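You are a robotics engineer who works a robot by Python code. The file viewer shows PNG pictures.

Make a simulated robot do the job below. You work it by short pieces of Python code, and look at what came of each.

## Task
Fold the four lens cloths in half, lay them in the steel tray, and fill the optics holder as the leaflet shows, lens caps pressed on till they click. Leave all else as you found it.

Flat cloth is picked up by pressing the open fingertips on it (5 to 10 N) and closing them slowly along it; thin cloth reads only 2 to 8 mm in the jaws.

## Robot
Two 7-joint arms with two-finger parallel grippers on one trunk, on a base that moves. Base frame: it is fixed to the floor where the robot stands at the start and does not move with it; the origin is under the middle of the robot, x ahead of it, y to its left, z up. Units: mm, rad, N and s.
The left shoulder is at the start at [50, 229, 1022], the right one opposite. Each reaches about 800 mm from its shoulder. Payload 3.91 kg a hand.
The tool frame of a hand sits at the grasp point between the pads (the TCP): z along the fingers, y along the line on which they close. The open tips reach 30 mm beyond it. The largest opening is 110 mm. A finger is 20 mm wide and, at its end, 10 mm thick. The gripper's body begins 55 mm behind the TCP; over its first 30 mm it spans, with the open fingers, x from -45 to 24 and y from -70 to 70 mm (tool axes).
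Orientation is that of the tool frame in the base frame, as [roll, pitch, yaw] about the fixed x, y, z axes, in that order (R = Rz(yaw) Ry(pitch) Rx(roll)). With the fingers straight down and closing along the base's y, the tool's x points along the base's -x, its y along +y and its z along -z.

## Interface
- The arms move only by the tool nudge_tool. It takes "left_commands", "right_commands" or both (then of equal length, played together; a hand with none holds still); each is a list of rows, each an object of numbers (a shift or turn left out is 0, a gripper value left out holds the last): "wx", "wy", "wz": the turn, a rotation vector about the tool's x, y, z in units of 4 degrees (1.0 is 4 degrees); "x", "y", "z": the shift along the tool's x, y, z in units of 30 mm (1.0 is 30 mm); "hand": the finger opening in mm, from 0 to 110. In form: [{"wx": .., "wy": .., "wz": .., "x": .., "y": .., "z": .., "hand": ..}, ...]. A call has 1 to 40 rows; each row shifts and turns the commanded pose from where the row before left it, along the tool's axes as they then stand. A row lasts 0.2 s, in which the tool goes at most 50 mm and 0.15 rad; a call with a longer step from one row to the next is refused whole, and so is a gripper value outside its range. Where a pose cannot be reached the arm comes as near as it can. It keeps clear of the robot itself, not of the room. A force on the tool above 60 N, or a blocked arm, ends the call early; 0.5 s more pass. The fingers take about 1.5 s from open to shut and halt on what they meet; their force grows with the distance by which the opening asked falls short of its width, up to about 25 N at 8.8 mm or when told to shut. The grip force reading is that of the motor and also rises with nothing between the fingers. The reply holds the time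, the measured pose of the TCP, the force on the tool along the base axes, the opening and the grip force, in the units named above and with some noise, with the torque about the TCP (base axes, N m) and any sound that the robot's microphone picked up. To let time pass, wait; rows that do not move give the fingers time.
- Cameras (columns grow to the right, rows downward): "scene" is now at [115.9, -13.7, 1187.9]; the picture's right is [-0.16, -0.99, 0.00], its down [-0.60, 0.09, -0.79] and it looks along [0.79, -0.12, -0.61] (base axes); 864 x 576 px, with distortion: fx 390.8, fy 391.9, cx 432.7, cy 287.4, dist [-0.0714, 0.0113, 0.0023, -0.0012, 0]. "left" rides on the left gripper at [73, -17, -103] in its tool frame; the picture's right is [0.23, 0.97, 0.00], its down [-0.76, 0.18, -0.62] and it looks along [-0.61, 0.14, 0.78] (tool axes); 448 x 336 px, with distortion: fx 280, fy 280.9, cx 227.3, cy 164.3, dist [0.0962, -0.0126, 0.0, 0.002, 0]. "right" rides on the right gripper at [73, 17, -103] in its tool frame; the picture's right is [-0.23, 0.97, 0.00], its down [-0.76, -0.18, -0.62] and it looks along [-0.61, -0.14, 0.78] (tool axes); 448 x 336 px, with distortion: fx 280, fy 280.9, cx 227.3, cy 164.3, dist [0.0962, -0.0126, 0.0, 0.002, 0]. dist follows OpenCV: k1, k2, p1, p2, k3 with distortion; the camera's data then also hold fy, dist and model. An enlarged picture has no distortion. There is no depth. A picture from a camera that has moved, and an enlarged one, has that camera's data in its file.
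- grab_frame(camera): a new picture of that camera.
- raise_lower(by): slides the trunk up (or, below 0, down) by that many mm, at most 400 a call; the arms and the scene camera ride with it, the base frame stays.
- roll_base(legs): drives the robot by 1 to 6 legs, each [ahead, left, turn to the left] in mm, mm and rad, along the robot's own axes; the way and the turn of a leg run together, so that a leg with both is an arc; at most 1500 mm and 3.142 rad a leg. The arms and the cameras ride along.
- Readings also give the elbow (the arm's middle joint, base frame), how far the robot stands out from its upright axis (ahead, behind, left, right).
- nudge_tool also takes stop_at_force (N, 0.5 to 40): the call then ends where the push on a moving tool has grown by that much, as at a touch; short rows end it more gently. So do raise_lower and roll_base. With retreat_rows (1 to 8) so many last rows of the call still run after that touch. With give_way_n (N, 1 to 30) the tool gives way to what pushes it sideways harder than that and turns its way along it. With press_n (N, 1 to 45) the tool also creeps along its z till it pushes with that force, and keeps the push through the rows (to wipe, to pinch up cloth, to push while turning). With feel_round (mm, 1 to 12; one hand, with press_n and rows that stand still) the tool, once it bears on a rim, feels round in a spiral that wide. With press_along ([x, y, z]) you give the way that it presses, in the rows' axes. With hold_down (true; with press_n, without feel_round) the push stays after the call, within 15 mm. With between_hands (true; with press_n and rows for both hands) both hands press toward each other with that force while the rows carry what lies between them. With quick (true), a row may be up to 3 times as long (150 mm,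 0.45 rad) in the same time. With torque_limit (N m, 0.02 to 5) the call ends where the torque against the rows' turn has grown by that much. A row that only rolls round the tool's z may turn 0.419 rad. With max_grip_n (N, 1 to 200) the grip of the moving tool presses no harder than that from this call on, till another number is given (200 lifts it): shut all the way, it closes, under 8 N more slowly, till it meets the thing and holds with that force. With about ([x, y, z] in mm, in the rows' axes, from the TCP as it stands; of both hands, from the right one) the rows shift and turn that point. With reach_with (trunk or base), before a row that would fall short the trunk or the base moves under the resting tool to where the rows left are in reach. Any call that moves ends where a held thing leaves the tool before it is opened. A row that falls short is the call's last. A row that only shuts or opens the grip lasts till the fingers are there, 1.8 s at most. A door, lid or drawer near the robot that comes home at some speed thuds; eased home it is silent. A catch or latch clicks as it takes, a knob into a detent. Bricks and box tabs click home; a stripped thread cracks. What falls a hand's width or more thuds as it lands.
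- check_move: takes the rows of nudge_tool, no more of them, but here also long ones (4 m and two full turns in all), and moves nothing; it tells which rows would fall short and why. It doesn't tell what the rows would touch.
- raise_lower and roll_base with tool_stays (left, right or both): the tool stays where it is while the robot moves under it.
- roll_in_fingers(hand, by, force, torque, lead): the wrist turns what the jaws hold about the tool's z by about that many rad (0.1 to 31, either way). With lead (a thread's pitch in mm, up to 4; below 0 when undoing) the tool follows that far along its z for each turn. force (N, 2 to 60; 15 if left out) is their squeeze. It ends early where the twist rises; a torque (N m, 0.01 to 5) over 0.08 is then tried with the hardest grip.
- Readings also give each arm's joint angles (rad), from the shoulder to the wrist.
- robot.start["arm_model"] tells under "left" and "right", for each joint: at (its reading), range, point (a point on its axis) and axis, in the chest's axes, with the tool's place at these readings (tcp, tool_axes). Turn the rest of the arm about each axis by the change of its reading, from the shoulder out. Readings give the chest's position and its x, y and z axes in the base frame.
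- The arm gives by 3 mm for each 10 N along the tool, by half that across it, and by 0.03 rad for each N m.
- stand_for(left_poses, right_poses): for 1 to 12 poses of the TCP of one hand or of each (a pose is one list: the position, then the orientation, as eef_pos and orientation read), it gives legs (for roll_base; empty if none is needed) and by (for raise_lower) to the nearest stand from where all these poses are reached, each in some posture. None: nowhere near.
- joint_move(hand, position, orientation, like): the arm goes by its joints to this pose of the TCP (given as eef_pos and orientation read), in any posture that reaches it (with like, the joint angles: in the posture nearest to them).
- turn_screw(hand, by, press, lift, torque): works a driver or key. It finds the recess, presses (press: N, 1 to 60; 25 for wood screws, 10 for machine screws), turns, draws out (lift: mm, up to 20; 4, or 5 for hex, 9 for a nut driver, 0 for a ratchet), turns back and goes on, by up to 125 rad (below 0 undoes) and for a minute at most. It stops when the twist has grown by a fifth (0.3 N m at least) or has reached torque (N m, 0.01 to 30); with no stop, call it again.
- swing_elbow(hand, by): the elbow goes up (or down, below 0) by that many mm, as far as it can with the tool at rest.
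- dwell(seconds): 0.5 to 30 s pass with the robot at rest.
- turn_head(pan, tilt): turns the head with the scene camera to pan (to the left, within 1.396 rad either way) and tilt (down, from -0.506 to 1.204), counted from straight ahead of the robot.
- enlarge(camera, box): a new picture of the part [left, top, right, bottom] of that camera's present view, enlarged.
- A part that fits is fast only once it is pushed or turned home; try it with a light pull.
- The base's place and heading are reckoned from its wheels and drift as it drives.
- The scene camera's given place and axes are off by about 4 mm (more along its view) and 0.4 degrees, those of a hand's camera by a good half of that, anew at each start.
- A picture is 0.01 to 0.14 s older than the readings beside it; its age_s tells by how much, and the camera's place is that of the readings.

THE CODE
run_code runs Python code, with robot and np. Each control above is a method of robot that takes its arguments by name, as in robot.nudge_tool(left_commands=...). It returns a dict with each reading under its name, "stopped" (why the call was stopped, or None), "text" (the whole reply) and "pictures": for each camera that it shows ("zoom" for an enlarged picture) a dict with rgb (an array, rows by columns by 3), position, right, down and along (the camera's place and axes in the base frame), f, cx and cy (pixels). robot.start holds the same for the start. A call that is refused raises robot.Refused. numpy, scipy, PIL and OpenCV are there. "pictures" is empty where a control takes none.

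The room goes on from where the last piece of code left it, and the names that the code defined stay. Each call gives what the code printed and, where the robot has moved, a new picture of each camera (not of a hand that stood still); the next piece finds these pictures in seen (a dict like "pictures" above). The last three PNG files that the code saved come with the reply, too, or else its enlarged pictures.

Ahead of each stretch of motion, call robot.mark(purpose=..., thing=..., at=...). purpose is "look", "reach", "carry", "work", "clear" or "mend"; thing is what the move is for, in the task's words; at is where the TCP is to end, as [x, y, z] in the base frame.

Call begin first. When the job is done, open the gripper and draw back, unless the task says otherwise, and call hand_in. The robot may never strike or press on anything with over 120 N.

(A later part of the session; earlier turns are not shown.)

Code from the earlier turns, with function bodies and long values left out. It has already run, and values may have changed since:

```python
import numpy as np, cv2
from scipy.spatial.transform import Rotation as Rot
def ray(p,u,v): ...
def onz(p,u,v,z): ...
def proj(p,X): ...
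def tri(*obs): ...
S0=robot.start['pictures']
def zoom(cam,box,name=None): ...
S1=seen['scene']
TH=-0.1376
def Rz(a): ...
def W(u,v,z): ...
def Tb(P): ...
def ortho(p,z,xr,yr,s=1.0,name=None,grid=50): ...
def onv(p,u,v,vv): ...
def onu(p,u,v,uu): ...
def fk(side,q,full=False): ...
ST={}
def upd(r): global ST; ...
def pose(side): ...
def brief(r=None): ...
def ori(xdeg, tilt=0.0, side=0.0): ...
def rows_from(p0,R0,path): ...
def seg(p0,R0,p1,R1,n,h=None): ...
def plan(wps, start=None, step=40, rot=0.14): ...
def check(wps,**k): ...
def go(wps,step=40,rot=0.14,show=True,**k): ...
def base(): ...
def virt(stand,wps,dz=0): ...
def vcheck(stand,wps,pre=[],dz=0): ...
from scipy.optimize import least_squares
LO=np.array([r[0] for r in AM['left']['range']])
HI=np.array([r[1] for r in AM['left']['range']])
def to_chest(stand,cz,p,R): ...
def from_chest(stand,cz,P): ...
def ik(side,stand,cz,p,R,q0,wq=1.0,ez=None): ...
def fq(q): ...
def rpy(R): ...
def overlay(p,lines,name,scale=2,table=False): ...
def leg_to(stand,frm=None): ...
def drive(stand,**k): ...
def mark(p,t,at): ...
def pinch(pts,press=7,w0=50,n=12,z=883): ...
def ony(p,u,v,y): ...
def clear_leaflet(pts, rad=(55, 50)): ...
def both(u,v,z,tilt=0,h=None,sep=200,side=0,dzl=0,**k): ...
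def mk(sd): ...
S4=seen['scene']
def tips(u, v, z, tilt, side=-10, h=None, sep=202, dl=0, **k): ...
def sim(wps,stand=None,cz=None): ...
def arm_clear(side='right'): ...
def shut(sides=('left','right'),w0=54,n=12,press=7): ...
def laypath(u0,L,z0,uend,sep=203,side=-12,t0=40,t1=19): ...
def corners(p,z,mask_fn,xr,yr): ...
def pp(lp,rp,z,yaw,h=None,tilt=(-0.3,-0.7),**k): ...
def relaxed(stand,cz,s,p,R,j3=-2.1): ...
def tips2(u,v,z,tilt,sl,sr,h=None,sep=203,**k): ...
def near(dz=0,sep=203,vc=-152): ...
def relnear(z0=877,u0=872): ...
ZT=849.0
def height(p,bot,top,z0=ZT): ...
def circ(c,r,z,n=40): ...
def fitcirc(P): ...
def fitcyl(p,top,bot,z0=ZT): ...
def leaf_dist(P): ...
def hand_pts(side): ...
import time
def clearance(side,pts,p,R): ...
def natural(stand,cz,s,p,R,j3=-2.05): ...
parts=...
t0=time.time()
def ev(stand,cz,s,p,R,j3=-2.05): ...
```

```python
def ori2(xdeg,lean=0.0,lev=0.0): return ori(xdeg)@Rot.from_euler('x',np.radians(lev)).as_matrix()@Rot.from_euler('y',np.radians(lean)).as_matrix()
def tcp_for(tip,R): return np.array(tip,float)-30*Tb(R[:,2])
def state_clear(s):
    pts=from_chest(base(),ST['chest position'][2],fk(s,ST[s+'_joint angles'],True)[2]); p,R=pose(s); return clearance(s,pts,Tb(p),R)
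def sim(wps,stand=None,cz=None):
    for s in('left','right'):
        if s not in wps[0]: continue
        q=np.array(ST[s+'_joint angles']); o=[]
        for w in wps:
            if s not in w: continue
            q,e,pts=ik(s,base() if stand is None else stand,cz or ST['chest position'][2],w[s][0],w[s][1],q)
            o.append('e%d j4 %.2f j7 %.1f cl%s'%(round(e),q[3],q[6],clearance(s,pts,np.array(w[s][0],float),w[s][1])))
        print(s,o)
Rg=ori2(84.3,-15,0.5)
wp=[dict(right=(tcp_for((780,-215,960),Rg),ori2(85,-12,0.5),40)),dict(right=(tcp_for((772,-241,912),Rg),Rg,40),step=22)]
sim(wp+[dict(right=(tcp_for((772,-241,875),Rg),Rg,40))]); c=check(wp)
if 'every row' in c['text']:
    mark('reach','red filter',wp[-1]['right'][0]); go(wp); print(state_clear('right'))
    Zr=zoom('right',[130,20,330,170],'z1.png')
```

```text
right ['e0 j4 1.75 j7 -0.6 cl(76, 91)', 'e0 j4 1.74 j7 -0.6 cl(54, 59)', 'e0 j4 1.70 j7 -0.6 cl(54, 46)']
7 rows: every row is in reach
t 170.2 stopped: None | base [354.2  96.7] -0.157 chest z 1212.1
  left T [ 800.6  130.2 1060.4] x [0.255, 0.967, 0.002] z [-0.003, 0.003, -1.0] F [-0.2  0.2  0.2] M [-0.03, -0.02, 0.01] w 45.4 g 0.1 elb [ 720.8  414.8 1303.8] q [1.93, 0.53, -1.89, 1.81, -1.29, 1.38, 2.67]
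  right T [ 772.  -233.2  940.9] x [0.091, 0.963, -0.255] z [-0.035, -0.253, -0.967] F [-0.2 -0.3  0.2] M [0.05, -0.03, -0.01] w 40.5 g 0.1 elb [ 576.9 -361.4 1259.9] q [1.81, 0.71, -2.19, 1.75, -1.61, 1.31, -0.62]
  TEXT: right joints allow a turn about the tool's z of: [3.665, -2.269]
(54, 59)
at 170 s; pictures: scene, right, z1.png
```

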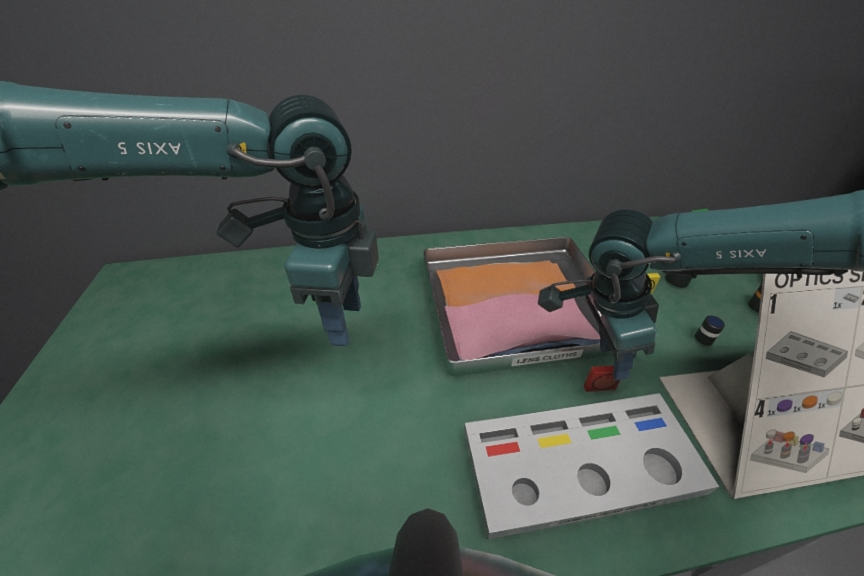

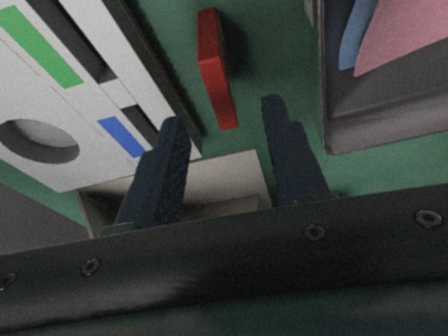

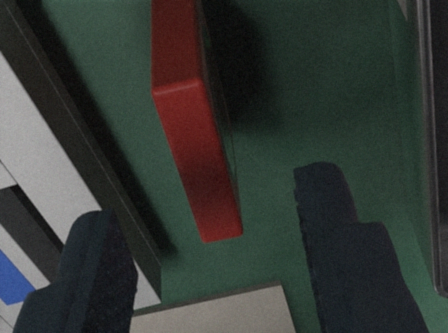

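```python
def toolpts(s,P,st=None):
    st=st or ST; p=np.array(st[s+'_eef_pos']); R=Rot.from_euler('xyz',st[s+'_orientation']).as_matrix(); return np.array(P,float)@R.T+p
def finger_lines(s,st=None):
    w=(st or ST)[s+'_width']/2; L=[]
    for sg in(-1,1):
        L.append((toolpts(s,[[10,sg*w,-10],[10,sg*w,30],[10,sg*(w+10),30],[10,sg*(w+10),5]],st),(0,255,0)))
        L.append((toolpts(s,[[10,sg*w,30],[-10,sg*w,30],[-10,sg*w,-10]],st),(0,255,255)))
    return L
def bright(p,g=0.6): q=dict(p); q['rgb']=(255*(p['rgb']/255.)**g).astype(np.uint8); return q
Zf=zoom('right',[140,70,320,205]); overlay(bright(Zf,0.5),finger_lines('right'),'a.png',2)
print([Tb(onz(Zr,u,v,ZT+49.5))[:2] for u,v in[(152,92),(201,81),(243,235),(204,243)]],[Tb(onz(seen['right'],u,v,ZT))[:2] for u,v in[(198,11),(217,8)]])
print('blue slot',[Tb(onz(seen['right'],u,v,871))[:2] for u,v in[(121,109),(135,104)]],'green',[Tb(onz(seen['right'],u,v,871))[:2] for u,v in[(101,85),(117,78)]])
```

```text
[array([ 765.6, -212.2]), array([ 776.6, -213.4]), array([ 771.7, -262.1]), array([ 760.5, -261.2])] [array([ 765.4, -211.8]), array([ 776.5, -214. ])]
blue slot [array([ 694.5, -244.1]), array([ 705.7, -243.4])] green [array([ 694.9, -223.4]), array([ 707.2, -222.2])]
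at 170 s; pictures: a.png
```

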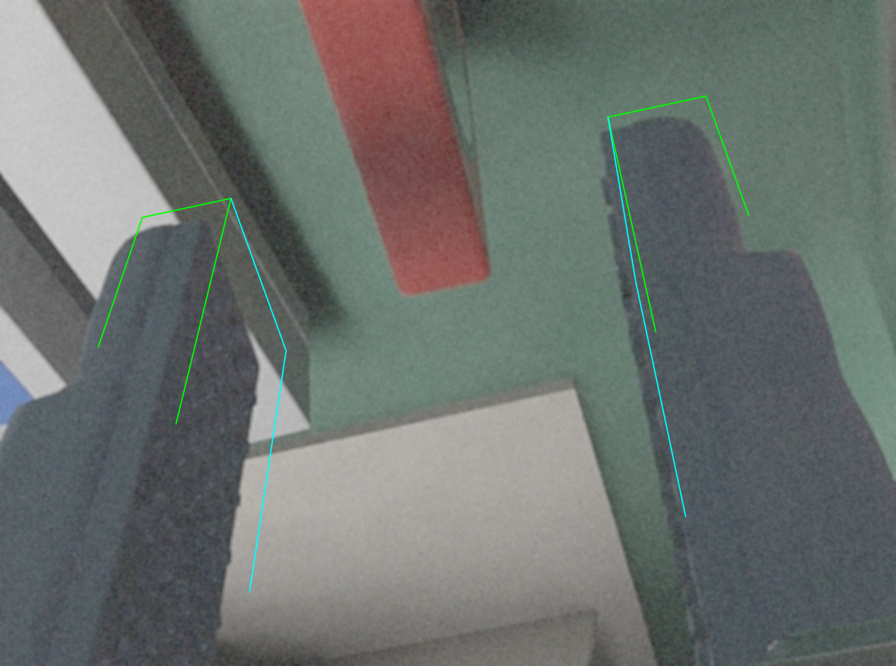

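```python
wp=[dict(right=(tcp_for((770.3,-240.2,875),Rg),Rg,30),step=14)]
mark('reach','red filter',wp[-1]['right'][0]); go(wp)
r=upd(robot.nudge_tool(right_commands=[dict(hand=0.0)])); brief(); PICK=dict(ST)
Zr=zoom('right',[150,30,310,150],'z1.png')
```

```text
t 171.4 stopped: None | base [354.2  96.7] -0.157 chest z 1212.1
  left T [ 800.6  130.2 1060.4] x [0.255, 0.967, 0.002] z [-0.003, 0.003, -1.0] F [-0.   0.1  0.1] M [-0.01, 0.01, 0.01] w 45.4 g 0.0 elb [ 720.8  414.8 1303.8] q [1.93, 0.53, -1.89, 1.81, -1.29, 1.38, 2.67]
  right T [ 771.7 -232.6  904. ] x [0.093, 0.962, -0.257] z [-0.035, -0.255, -0.966] F [-0.  -0.6 -0.1] M [0.09, -0.01, -0.02] w 30.5 g 0.0 elb [ 585.6 -357.  1240.9] q [1.73, 0.69, -2.21, 1.71, -1.67, 1.24, -0.6]
  TEXT: right joints allow a turn about the tool's z of: [3.665, -2.269]
t 172.1 stopped: None | base [354.2  96.7] -0.157 chest z 1212.1
  left T [ 800.7  130.3 1060.3] x [0.255, 0.967, 0.002] z [-0.003, 0.003, -1.0] F [0.  0.  0.1] M [-0.01, 0.01, 0.01] w 45.4 g 0.0 elb [ 720.8  414.8 1303.8] q [1.93, 0.53, -1.89, 1.81, -1.29, 1.38, 2.67]
  right T [ 771.9 -232.5  904.2] x [0.098, 0.96, -0.261] z [-0.037, -0.259, -0.965] F [-0.1 -0.6  0. ] M [0.09, -0.01, -0.01] w 11.3 g 24.9 elb [ 586.3 -355.9 1240.9] q [1.73, 0.68, -2.21, 1.71, -1.67, 1.25, -0.59]
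  TEXT: right joints allow a turn about the tool's z of: [3.665, -2.269]
at 172 s; pictures: scene, right, z1.png
```

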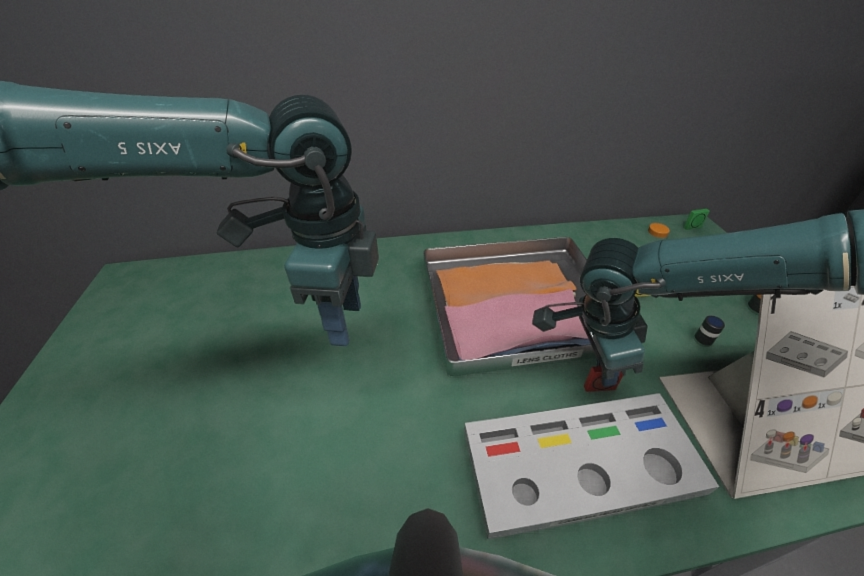

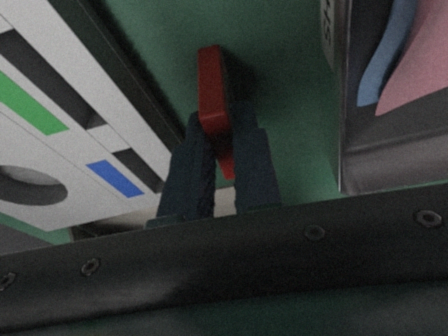

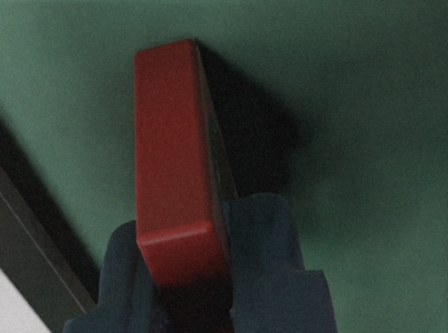

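```python
def intool(s,X,st=None):
    st=st or ST; p=np.array(st[s+'_eef_pos']); R=Rot.from_euler('xyz',st[s+'_orientation']).as_matrix(); return (np.array(X)-p)@R
FC=intool('right',[onz(Zr,135,55,ZT),onz(Zr,194,39,ZT)]); print(FC)
def held_pose(side,bottom_center,R,cen): return np.array(bottom_center,float)-Tb(R@cen)
Rp=pose('right')[1]
xh=Rp[:,0].copy(); xh[2]=0; xh/=np.linalg.norm(xh)
cen=FC.mean(0)-Rp.T@xh*25; cen[1]=0; print(cen)
Rs=ori2(89.2,-15,0.5)
wp=[dict(right=(held_pose('right',(768,-232,893),Rg,cen),Rg,None),step=22),dict(right=(held_pose('right',(716,-80,900),Rs,cen),Rs,None),step=40),dict(right=(held_pose('right',(710,-52,877),Rs,cen),Rs,None),step=15)]
sim(wp); c=check(wp)
if 'every row' in c['text']:
    mark('carry','red filter to its slot',wp[-1]['right'][0]); go(wp)
    Zr=zoom('right',[150,10,310,130],'z1.png'); Zs=zoom('scene',[460,370,560,460],'z2.png')
```

```text
[[32.5 -8.4 48.5]
 [32.8  3.  48.3]]
[ 8.5  0.  54.9]
right ['e0 j4 1.77 j7 -0.6 cl(62, 67)', 'e0 j4 1.95 j7 -0.2 cl(211, 131)', 'e0 j4 1.91 j7 -0.1 cl(239, 122)']
11 rows: every row is in reach
t 174.8 stopped: None | base [354.2  96.7] -0.157 chest z 1213.1
  left T [ 800.7  130.2 1060.3] x [0.255, 0.967, 0.002] z [-0.003, 0.003, -1.0] F [-0.2 -0.2 -0.1] M [0.01, -0.01, -0.01] w 45.4 g 0.0 elb [ 720.8  414.8 1303.8] q [1.93, 0.53, -1.89, 1.81, -1.3, 1.38, 2.68]
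  right T [710.4 -46.1 932.1] x [0.011, 0.966, -0.26] z [-0.016, -0.26, -0.966] F [-0.  -0.4 -0.5] M [0.06, -0.0, -0.01] w 11.1 g 24.9 elb [ 652.5 -257.9 1250. ] q [1.72, 0.3, -2.06, 1.92, -1.6, 1.37, -0.13]
  TEXT: right joints allow a turn about the tool's z of: [3.142, -2.793]
at 175 s; pictures: scene, right, z1.png, z2.png
```

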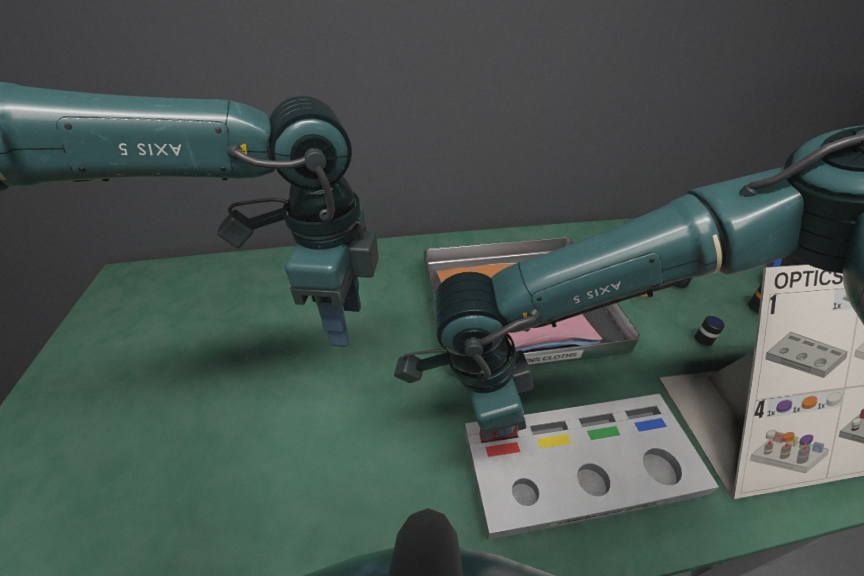

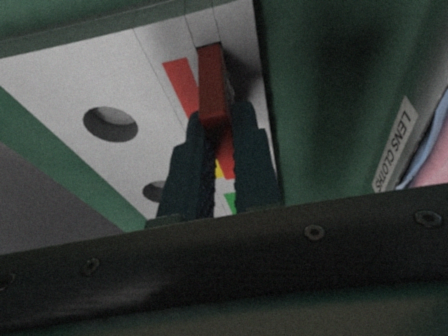

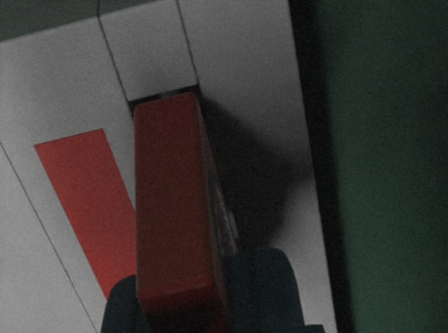

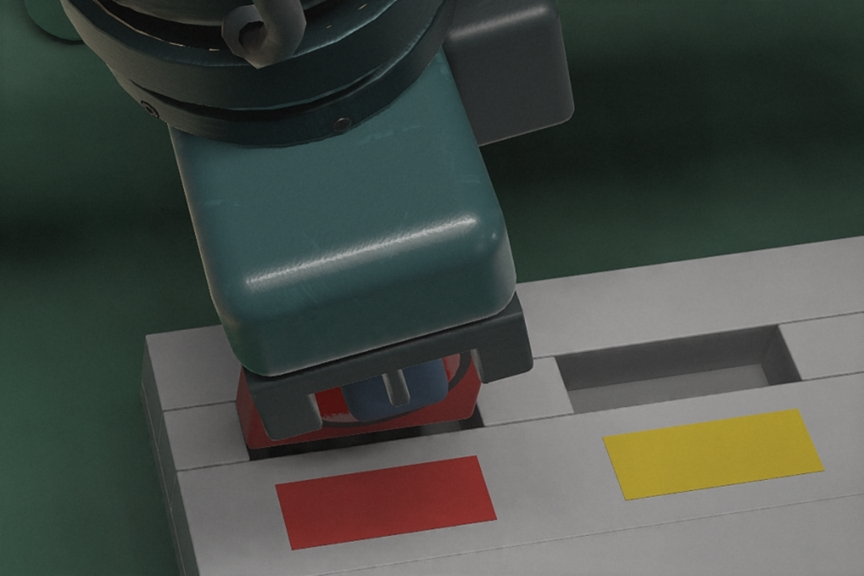

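```python
sl=np.array([Tb(onz(Zr,u,v,871)) for u,v in[(128,102),(199,85)]]); fc=Tb(toolpts('right',FC)); print(sl,fc,np.array([Tb(onz(Zr,u,v,fc[0,2])) for u,v in[(134.5,108),(195,92)]]))
a,b_=Tb(onz(Zr,35,145,871)),Tb(onz(Zr,108,302,871)); print('yaw',np.degrees(np.arctan2((a-b_)[1],(a-b_)[0])))
a,b_=Tb(onz(Zr,289,0,871)),Tb(onz(Zr,333,330,871)); print('yaw',np.degrees(np.arctan2((a-b_)[1],(a-b_)[0])))
print('scene slot',[Tb(onz(Zs,u,v,871))[:2] for u,v in[(251,461),(484,426)]],'filter',[Tb(onz(Zs,u,v,877))[:2] for u,v in[(250,449),(472,419)]])
print('holder left edge height',height(Zr,(40,8),(45,30)))
```

```text
[[699.6 -28.9 871. ]
 [713.7 -29.1 871. ]] [[701.6 -27.2 876.9]
 [713.1 -27.  876.9]] [[701.6 -27.  876.9]
 [713.3 -26.8 876.9]]
yaw 89.00154116275999
yaw 88.43454230399779
scene slot [array([708.1, -25.9]), array([707.7, -78. ])] filter [array([707.8, -25.1]), array([706.8, -74. ])]
holder left edge height (array([684.4, -17.4, 849. ]), 7.8)
at 175 s; pictures: none, as the robot has not moved
```

```python
def rel_rows(side,deltas,dyaw=0.0,hands=None):
    # deltas: table-frame offsets from the present commanded pose, cumulative; the yaw change goes with the first
    p,R=pose(side); R1=Rz(np.radians(dyaw))@R
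    path=[(p+W(*d),R1,None if hands is None else hands[i]) for i,d in enumerate(deltas)]
    return {side+'_commands':rows_from(p,R,path)}
def insert(side,du,dv,dz,dyaw=0.0,f=5,first=2):
    ds=[(du,dv,-first),(du,dv,-first)]+[(du,dv,-z) for z in np.linspace(first,dz,int(np.ceil((dz-first)/3))+1)[1:]]
    r=upd(robot.nudge_tool(**rel_rows(side,ds,dyaw),stop_at_force=f)); brief(); return r
mark('carry','red filter into its slot',(709.7,-49,908))
z0=Tb(pose('right')[0])[2]
insert('right',-0.7,-2.8,27,-0.4); print('went down',z0-Tb(pose('right')[0])[2])
Zr=zoom('right',[150,10,310,130],'z1.png')
```

```text
t 177.4 stopped: stopped in row 11 (right hand): the force on the tool changed by as much as was asked; the commanded pose now lies on the row's line, as far along as the tool got | base [354.2  96.7] -0.157 chest z 1213.0
  left T [ 800.6  130.2 1060.3] x [0.255, 0.967, 0.002] z [-0.003, 0.003, -1.0] F [ 0.2 -0.4  0.1] M [0.04, 0.03, 0.0] w 45.4 g 0.1 elb [ 720.8  414.8 1303.8] q [1.93, 0.53, -1.89, 1.81, -1.3, 1.38, 2.67]
  right T [709.5 -48.  913. ] x [0.016, 0.966, -0.259] z [-0.017, -0.259, -0.966] F [ 0.4 -0.1  0.5] M [0.08, 0.01, -0.02] w 11.1 g 25.2 elb [ 653.4 -257.8 1238. ] q [1.69, 0.3, -2.08, 1.9, -1.64, 1.34, -0.12]
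  TEXT: right joints allow a turn about the tool's z of: [3.142, -2.793] | stopped in row 11 (right hand): the force on the tool changed by as much as was asked; the commanded pose now lies on the row's line, as far along as the tool got
went down 19.100000000000023
at 177 s; pictures: scene, right, z1.png
```

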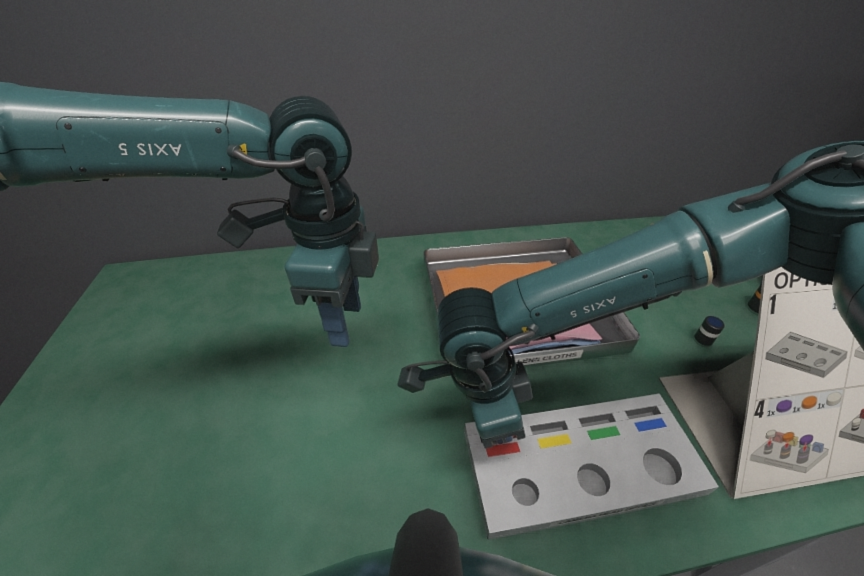

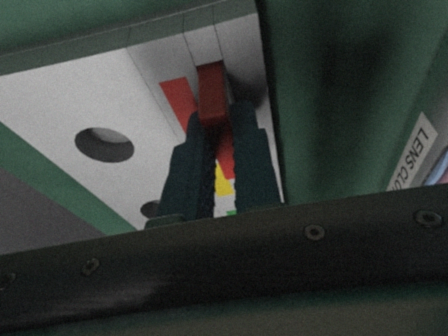

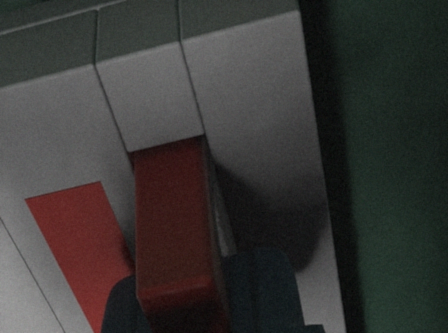

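```python
def down_in_tool(side): return [float(a) for a in pose(side)[1].T@np.array([0,0,-1.])]
mark('work','seat the red filter in its slot',(709.5,-48,912))
r=upd(robot.nudge_tool(right_commands=[dict(x=0.0)]*4,press_n=6,press_along=down_in_tool('right'))); brief()
print([Tb(onz(Zr,u,v,z))[:2] for z in(871,875) for u,v in[(128,152),(204,134)]])
```

```text
t 178.4 stopped: None | base [354.2  96.7] -0.155 chest z 1213.1
  left T [ 800.5  130.5 1060.3] x [0.255, 0.967, 0.002] z [-0.003, 0.003, -1.0] F [ 0.2 -0.2 -0.2] M [0.02, 0.03, 0.0] w 45.4 g 0.1 elb [ 720.8  414.8 1303.8] q [1.93, 0.53, -1.89, 1.81, -1.3, 1.38, 2.68]
  right T [709.5 -47.8 912.8] x [0.016, 0.965, -0.262] z [-0.017, -0.262, -0.965] F [0.2 1.  5.1] M [0.04, 0.02, -0.03] w 11.1 g 25.1 elb [ 654.4 -256.6 1237.8] q [1.68, 0.3, -2.08, 1.9, -1.64, 1.35, -0.12]
  TEXT: right joints allow a turn about the tool's z of: [3.142, -2.793]
[array([699.8, -29. ]), array([713.6, -29.2]), array([700.7, -26.5]), array([714.1, -26.6])]
at 178 s; pictures: scene
```

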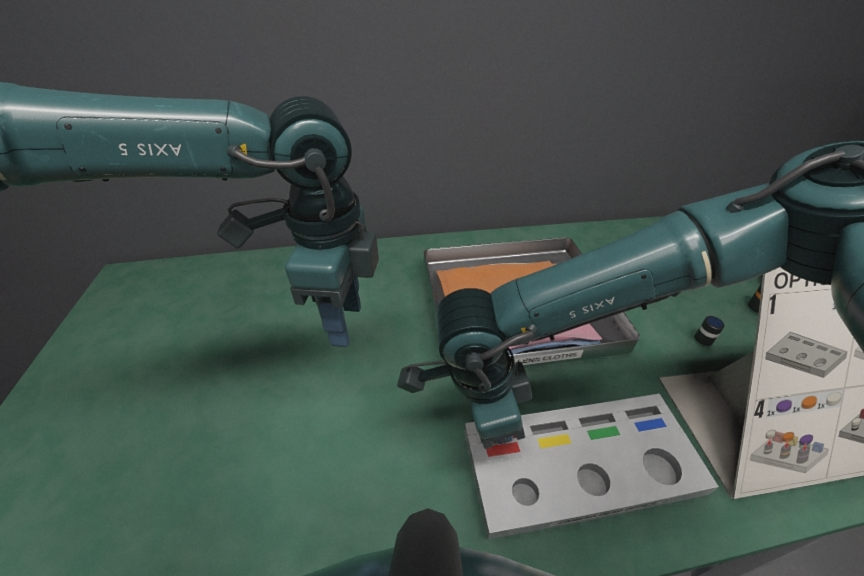

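```python
def rel_pt(x,y,z,b=None):
    b=base() if b is None else b; P=Rz(b[2])@np.array([x,y,0.])+[b[0],b[1],z]; return P
def hd(): return np.degrees(base()[2])
p,R=pose('right'); p=Tb(p)
mark('clear','red filter',rel_pt(420,-190,1150))
r=upd(robot.nudge_tool(right_commands=[dict(hand=28.0)]))
wp=[dict(right=(p+[0,3,45],R,32),left=(rel_pt(440,120,1080),ori(90+hd()-5),40),step=24),dict(right=(rel_pt(420,-200,1150),ori(90+hd()),40),left=(rel_pt(450,150,1150),ori(88+hd()),40),step=42)]
sim(wp); c=check(wp)
if 'every row' in c['text']:
    go(wp); Zs=zoom('scene',[455,385,575,485],'z1.png')
```

```text
left ['e0 j4 1.81 j7 2.6 cl(414, 445)', 'e0 j4 1.73 j7 2.6 cl(454, 489)']
right ['e0 j4 1.93 j7 -0.1 cl(240, 128)', 'e0 j4 1.88 j7 -0.5 cl(140, 181)']
8 rows: every row is in reach
t 181.5 stopped: None | base [354.2  96.7] -0.157 chest z 1213.0
  left T [ 822.2  174.8 1150.9] x [0.191, 0.982, -0.005] z [-0.001, -0.005, -1.0] F [-0.4 -0.2 -0.2] M [0.01, -0.04, 0.0] w 40.5 g 0.0 elb [ 696.1  447.7 1331.9] q [2.07, 0.64, -1.82, 1.73, -1.17, 1.57, 2.58]
  right T [ 737.1 -168.3 1147.6] x [0.159, 0.987, 0.005] z [0.0, 0.005, -1.0] F [-0.2 -0.6 -0.1] M [0.07, -0.03, -0.01] w 40.2 g 0.1 elb [ 527.6 -383.3 1315. ] q [2.07, 0.85, -1.79, 1.89, -1.21, 1.62, -0.55]
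  TEXT: left joints allow a turn about the tool's z of: [5.585, -0.698] | right joints allow a turn about the tool's z of: [3.84, -2.443]
at 181 s; pictures: scene, right, left, z1.png
```

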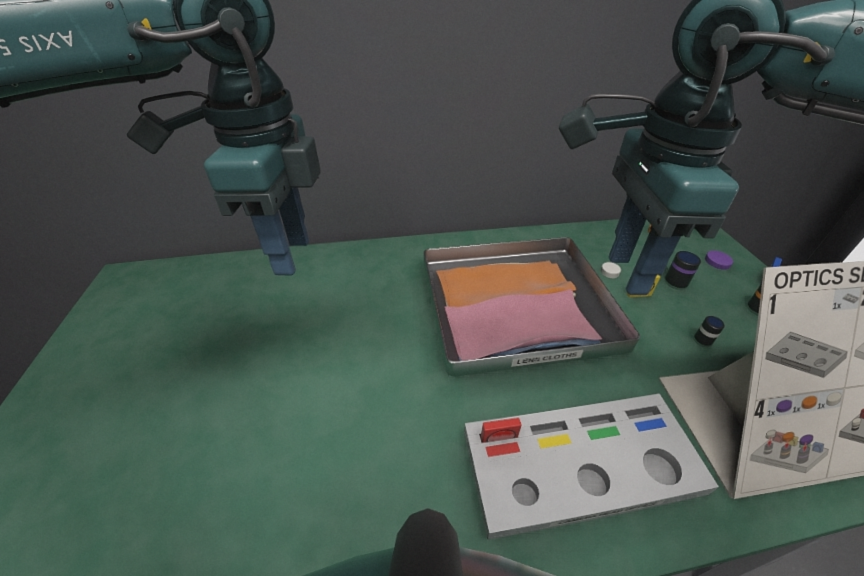

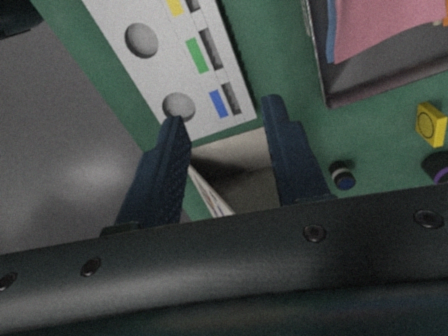

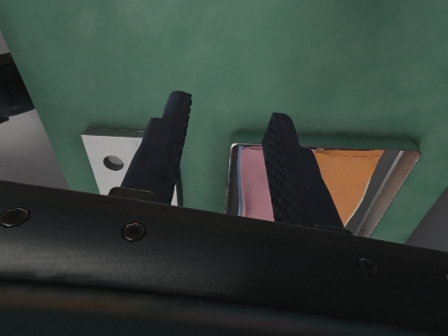

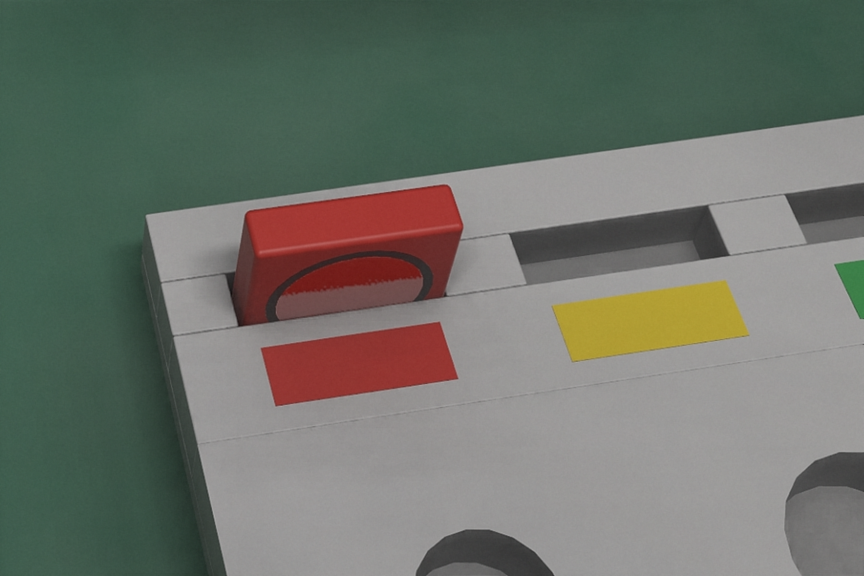

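```python
print(height(Zs,(446,293),(463,229),873),ST['trunk travel left (down, up)'])
mark('reach','yellow filter',(826,-350,1220))
upd(robot.raise_lower(by=66))
drive((376,-500,0)); print(state_clear('left'),state_clear('right'))
Zp=zoom('scene',[280,215,600,400],'z1.png'); Zh=zoom('scene',[0,380,300,576],'z2.png')
```

```text
(array([707.5, -77.2, 873. ]), 30.0) [-433.0, 70.0]
t 192.6 stopped: stopped in leg 1: the robot was blocked (the scanner: something stands in the base's way); the commanded pose is now the measured one | base [ 372.9 -476.7] -0.011 chest z 1278.7
  left T [ 822.6 -332.7 1216.2] x [0.046, 0.999, -0.004] z [0.0, -0.004, -1.0] F [0.2 0.3 0.1] M [-0.06, 0.03, 0.0] w 40.5 g 0.0 elb [ 657.3  -81.7 1400.1] q [2.08, 0.64, -1.83, 1.73, -1.17, 1.56, 2.57]
  right T [ 788.5 -684.  1212.9] x [0.014, 1.0, 0.003] z [0.002, 0.003, -1.0] F [ 0.1 -0.7  0.2] M [0.09, 0.01, 0.0] w 40.2 g 0.1 elb [ 610.8 -927.  1383.9] q [2.09, 0.84, -1.81, 1.89, -1.2, 1.61, -0.56]
  TEXT: stops so far: 1 | stopped in leg 1: the robot was blocked (the scanner: something stands in the base's way); the commanded pose is now the measured one
(153, 193) (149, 183)
at 193 s; pictures: scene, right, left, z1.png, z2.png
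```

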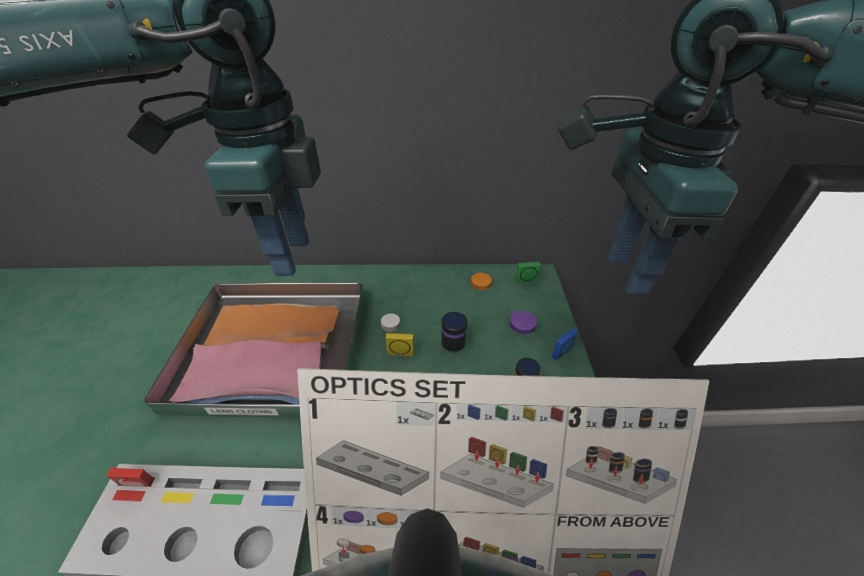

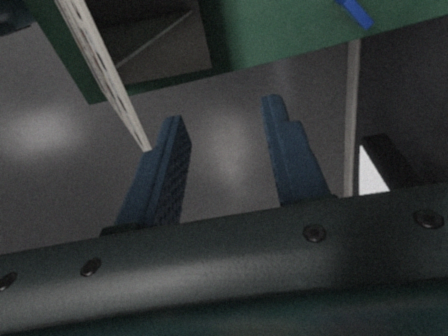

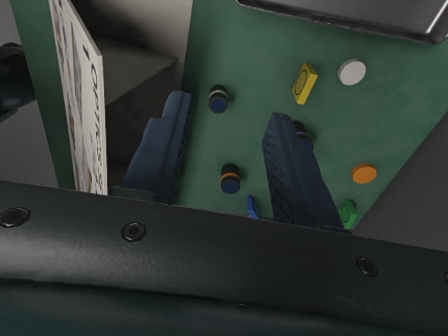

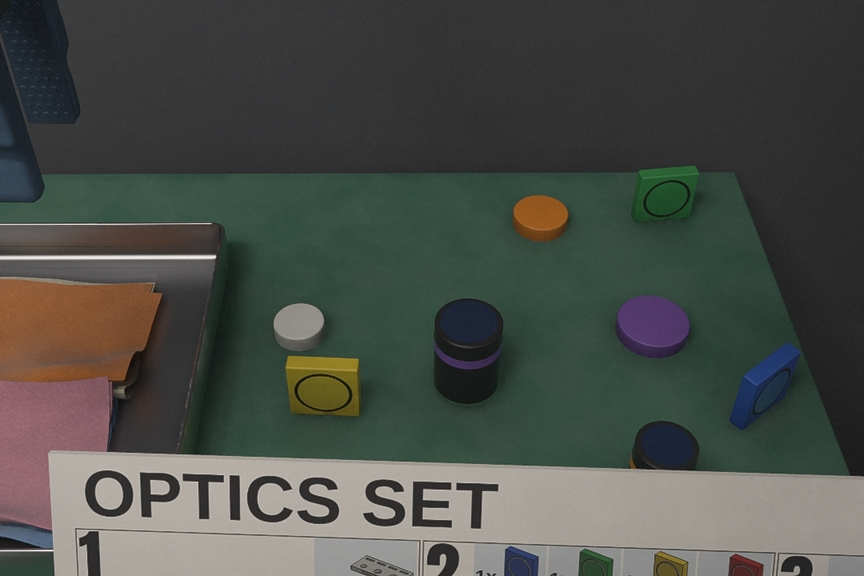

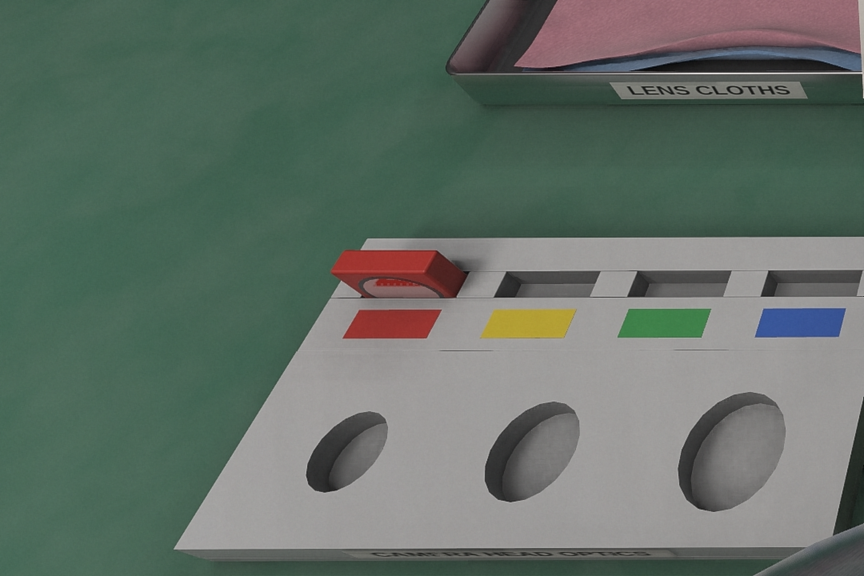

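```python
S6=seen['scene'];L6=seen['left']
Zl=zoom('scene',[420,365,720,576],'z1.png')
print('yellow',[Tb(onz(Zp,u,v,ZT+50))[:2] for u,v in[(286,368),(359,371),(358,358),(287,356)]],[Tb(onz(Zp,u,v,ZT))[:2] for u,v in[(290,412),(359,416)]])
print('green',[Tb(onz(Zp,u,v,ZT+50))[:2] for u,v in[(641,177),(699,173),(695,166),(638,169)]],[Tb(onz(Zp,u,v,ZT))[:2] for u,v in[(636,222),(689,218)]])
print('blue',[Tb(onz(Zp,u,v,ZT+50))[:2] for u,v in[(741,379),(754,385),(800,350),(788,344)]],[Tb(onz(Zp,u,v,ZT))[:2] for u,v in[(729,421),(741,429)]])
print('slots',[Tb(onz(Zh,u,v,874))[:2] for u,v in[(510,271),(601,271),(590,297),(495,297)]])
print('panel',Tb(tri((S6,818,191),(S1,556,96))[0]),tri((S6,818,191),(S1,556,96))[1],[onu(S6,u,v,1262) for u,v in[(675,348),(795,167)]],onu(S6,694,366,1200),onu(S1,649,93,1200),onu(S1,622,211,1200))
print('leaflet top',Tb(tri((S6,298,369),(S4,723,303))[0]),onu(S6,709,379,717))
print('table corner',Tb(onz(S6,553,264,ZT)))
```

```text
yellow [array([ 961.6, -398.7]), array([ 958.2, -448.9]), array([ 970.1, -447.9]), array([ 972.6, -398.6])] [array([ 963.7, -397.5]), array([ 959.4, -447.2])]
green [array([1169.5, -680.4]), array([1174.3, -730.3]), array([1183.9, -729.1]), array([1180.4, -679.8])] [array([1169.7, -683.4]), array([1174.4, -730.8])]
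blue [array([ 947.6, -708.5]), array([ 942.2, -716. ]), array([ 973.4, -756.4]), array([ 979.2, -749.6])] [array([ 951.4, -711.4]), array([ 944.2, -718.2])]
slots [array([ 717.5, -100.3]), array([ 716.8, -150.4]), array([ 703.3, -150.5]), array([704. , -99.1])]
panel [ 1055.3 -1132.7  1155.9] [10.6, 10.6] [array([ 1262. , -1266.4,   490.1]), array([ 1262. , -1296.3,  1105.5])] [ 1200.  -1305.7   476.2] [ 1200.  -1900.6  1162.8] [ 1200.  -1883.8   607.3]
leaflet top [ 737.3 -341.  1110.8] [ 717.  -773.4 1104.5]
table corner [1239.8 -785.5  849. ]
at 193 s; pictures: z1.png
```

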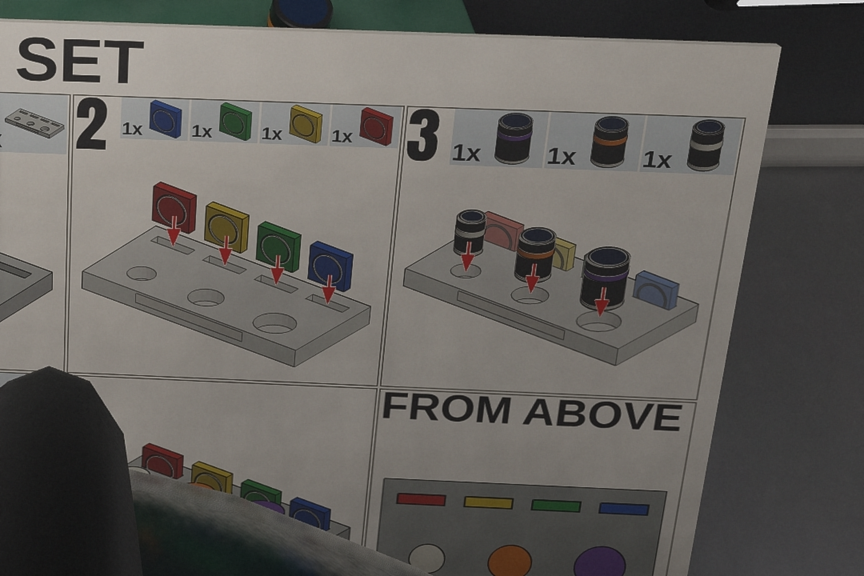

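```python
Rg=ori2(86.1,-15,0.3)
wp=[dict(left=(tcp_for((935,-400,1060),Rg),ori2(86.5,-10,0.3),36)),dict(left=(tcp_for((965.5,-426.5,914),Rg),Rg,36),step=30)]
sim(wp+[dict(left=(tcp_for((965.5,-426.5,875),Rg),Rg,36))]); print(ev(base(),1279,'left',tcp_for((965.5,-426.5,875),Rg),Rg,-1.95)); c=check(wp+[dict(left=(tcp_for((965.5,-426.5,872),Rg),Rg,36))])
if 'every row' in c['text']:
    mark('reach','yellow filter',wp[-1]['left'][0]); go(wp); print(state_clear('left'))
    Zr=zoom('left',[130,0,330,170],'z1.png'); overlay(bright(Zr,0.7),finger_lines('left'),'a.png',2)
```

```text
left ['e0 j4 1.21 j7 2.3 cl(137, 167)', 'e0 j4 0.79 j7 2.0 cl(140, 71)', 'e0 j4 0.66 j7 2.0 cl(133, 45)']
e0 j4 0.66 j2 0.10 j7 1.9 cl (133, 48) elb [ 727. -238. 1205.]
13 rows: every row is in reach
t 195.3 stopped: None | base [ 372.9 -476.7] -0.011 chest z 1278.7
  left T [ 966.1 -418.5  942.5] x [0.066, 0.964, -0.257] z [-0.026, -0.256, -0.966] F [-0.3 -0.6 -0.1] M [0.06, -0.02, 0.01] w 36.5 g 0.0 elb [ 728.9 -219.  1219. ] q [1.39, 0.17, -1.82, 0.78, -1.25, 1.13, 2.04]
  right T [ 788.4 -683.9 1213. ] x [0.014, 1.0, 0.003] z [0.002, 0.003, -1.0] F [-0.  -0.5  0. ] M [0.06, 0.02, 0.0] w 40.2 g 0.1 elb [ 610.8 -927.  1383.9] q [2.09, 0.84, -1.81, 1.89, -1.2, 1.61, -0.56]
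  TEXT: left joints allow a turn about the tool's z of: [5.061, -1.047] | stops so far: 1
(140, 70)
at 195 s; pictures: scene, left, z1.png, a.png
```

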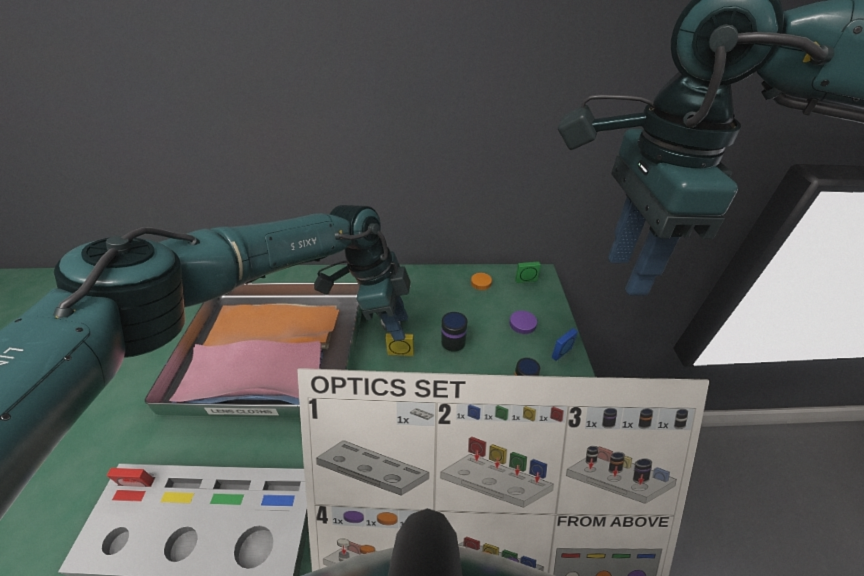

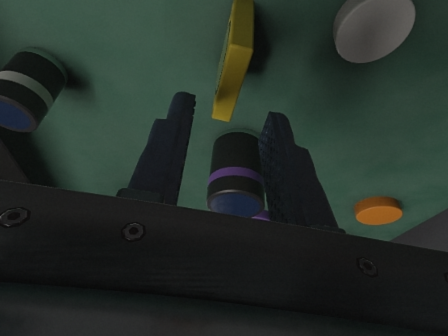

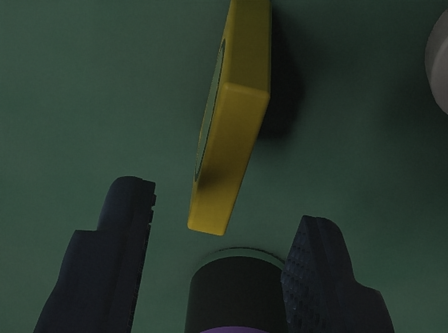

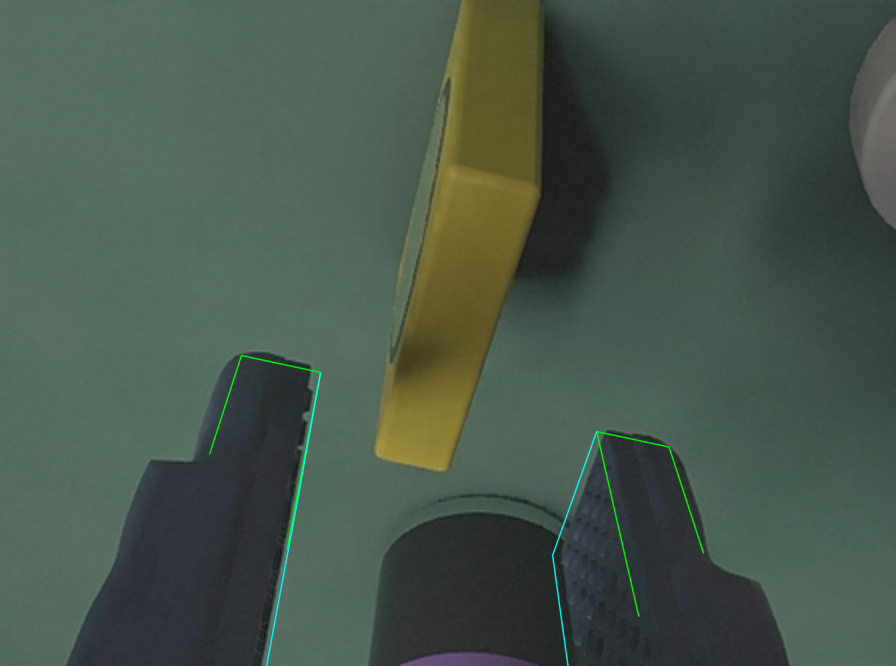

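```python
def filter_from_top(p,pts,z):
    P=np.array([Tb(onz(p,u,v,z))[:2] for u,v in pts]); c=P.mean(0); d=(P[0]+P[1]-P[2]-P[3])/2
    print('corners',P.tolist() and [list(map(float,np.round(a,1))) for a in P],'len',round(float(np.linalg.norm(d)),1),'thick',round(float(np.linalg.norm(P[0]-P[1])),1))
    return c,np.degrees(np.arctan2(d[1],d[0]))
c,yw=filter_from_top(Zr,[(225,83),(270,93),(224,236),(187,229)],896); print(c,yw)
Rg=ori2(yw,-15,0.3); dv=np.array([np.cos(np.radians(yw)),np.sin(np.radians(yw))])
wp=[dict(left=(tcp_for((*(c-3*dv),872),Rg),Rg,28),step=14)]
if abs(yw-86)<3 and np.linalg.norm(c-[965.6,-423.5])<8:
    mark('reach','yellow filter',wp[-1]['left'][0]); go(wp)
    r=upd(robot.nudge_tool(left_commands=[dict(hand=0.0)])); brief(); PICK=dict(ST); print(state_clear('left'))
    Zr=zoom('left',[150,20,310,140],'z1.png')
```

```text
corners [[960.1, -393.7], [971.2, -394.2], [967.9, -443.9], [956.2, -443.4]] len 49.8 thick 11.1
[ 963.9 -418.8] 85.81028857663132
t 196.3 stopped: None | base [ 372.9 -476.7] -0.011 chest z 1278.7
  left T [ 964.6 -414.   900.9] x [0.068, 0.964, -0.257] z [-0.02, -0.256, -0.966] F [-0.  -0.5 -0.2] M [0.06, -0.0, 0.0] w 28.4 g 0.0 elb [ 723.3 -230.1 1194.1] q [1.31, 0.13, -1.82, 0.68, -1.25, 1.08, 1.97]
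  right T [ 788.6 -684.  1212.9] x [0.014, 1.0, 0.003] z [0.002, 0.003, -1.0] F [-0.1 -0.5  0. ] M [0.07, -0.0, 0.0] w 40.2 g 0.1 elb [ 610.8 -927.  1383.9] q [2.09, 0.84, -1.81, 1.89, -1.2, 1.61, -0.56]
  TEXT: left joints allow a turn about the tool's z of: [4.887, -1.047] | stops so far: 1
t 197.1 stopped: None | base [ 372.9 -476.7] -0.011 chest z 1278.7
  left T [ 964.4 -414.2  901.2] x [0.07, 0.964, -0.257] z [-0.02, -0.256, -0.966] F [0.2 0.  0.1] M [-0.01, 0.03, -0.01] w 11.3 g 24.7 elb [ 723.3 -230.1 1194.1] q [1.31, 0.13, -1.82, 0.68, -1.25, 1.08, 1.97]
  right T [ 788.5 -684.  1212.9] x [0.014, 1.0, 0.003] z [0.002, 0.003, -1.0] F [ 0.1 -0.5 -0.2] M [0.07, 0.02, 0.0] w 40.2 g 0.1 elb [ 610.8 -927.  1383.9] q [2.09, 0.84, -1.81, 1.89, -1.2, 1.61, -0.56]
  TEXT: left joints allow a turn about the tool's z of: [4.887, -1.047] | stops so far: 1
(130, 47)
at 197 s; pictures: scene, left, z1.png
```

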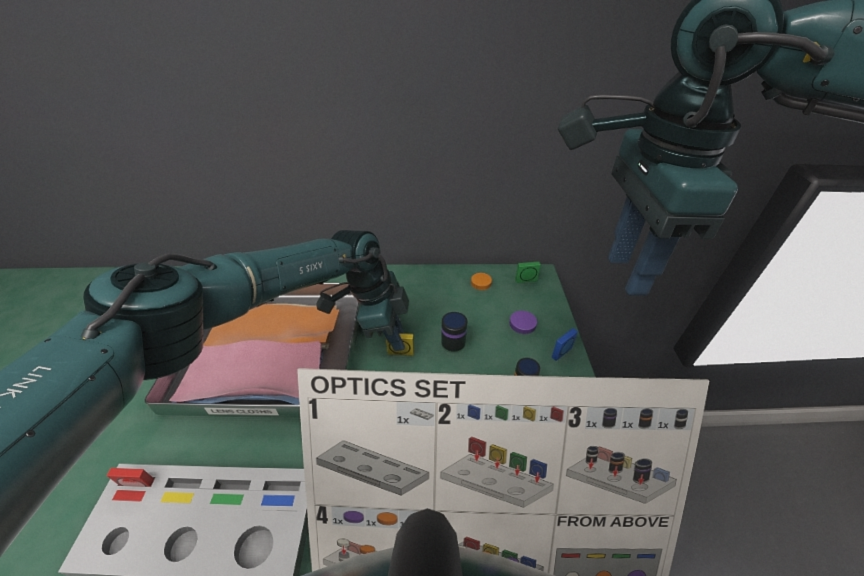

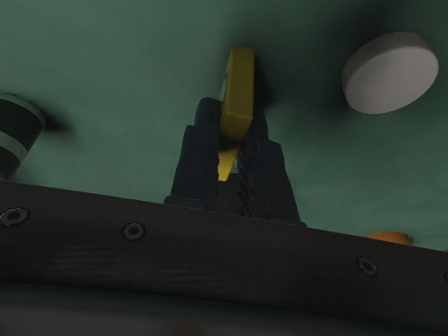

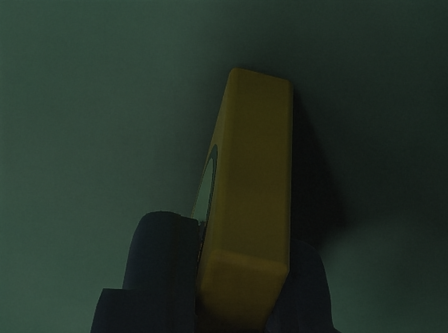

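```python
def held_filter(side,Z,pts,z):
    FC=intool(side,[onz(Z,u,v,z) for u,v in pts]); Rp=pose(side)[1]
    xh=Rp[:,0].copy(); xh[2]=0; xh/=np.linalg.norm(xh)
    cen=FC.mean(0)-Rp.T@xh*25; cen[1]=0; print(FC,cen); return FC,cen
FC,cen=held_filter('left',Zr,[(231,66),(293,79)],846)
Rs=ori2(89.2,-15,0.3)
wp=[dict(left=(held_pose('left',(960,-414,905),Rg,cen),Rg,None),step=30),dict(left=(held_pose('left',(905,-290,940),Rg,cen),Rg,None),step=42),dict(left=(held_pose('left',(740,-140,925),Rs,cen),Rs,None),step=45),dict(left=(held_pose('left',(710,-123,900),Rs,cen),Rs,None),step=25),dict(left=(held_pose('left',(709.5,-123,879),Rs,cen),Rs,None),step=12)]
sim(wp); c=check(wp)
if 'every row' in c['text']:
    mark('carry','yellow filter to its slot',wp[-1]['left'][0]); go(wp)
    Zr=zoom('left',[160,0,320,120],'z1.png'); Zs=zoom('scene',[130,440,250,530],'z2.png')
```

```text
[[32.9 -5.4 48.4]
 [33.3  6.3 48.2]] [ 9.   0.  54.7]
left ['e0 j4 0.89 j7 2.1 cl(138, 87)', 'e0 j4 1.38 j7 2.1 cl(89, 142)', 'e0 j4 1.96 j7 2.0 cl(151, 186)', 'e0 j4 1.99 j7 2.0 cl(168, 203)', 'e0 j4 1.96 j7 2.0 cl(168, 203)']
15 rows: every row is in reach
t 200.5 stopped: None | base [ 372.9 -476.7] -0.011 chest z 1279.0
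  left T [ 709.4 -117.   933.7] x [0.013, 0.966, -0.257] z [-0.009, -0.257, -0.966] F [-0.2 -0.5 -0.4] M [0.06, -0.02, 0.01] w 11.1 g 24.6 elb [ 481.9   56.5 1266.2] q [1.49, 1.45, -2.04, 1.96, -1.53, 0.95, 1.99]
  right T [ 788.5 -683.9 1213. ] x [0.014, 1.0, 0.003] z [0.002, 0.003, -1.0] F [-0.  -0.6 -0.1] M [0.09, 0.02, 0.0] w 40.2 g 0.0 elb [ 610.8 -927.  1383.9] q [2.09, 0.84, -1.81, 1.89, -1.2, 1.61, -0.56]
  TEXT: left joints allow a turn about the tool's z of: [4.887, -0.873] | stops so far: 1
at 201 s; pictures: scene, left, z1.png, z2.png
```

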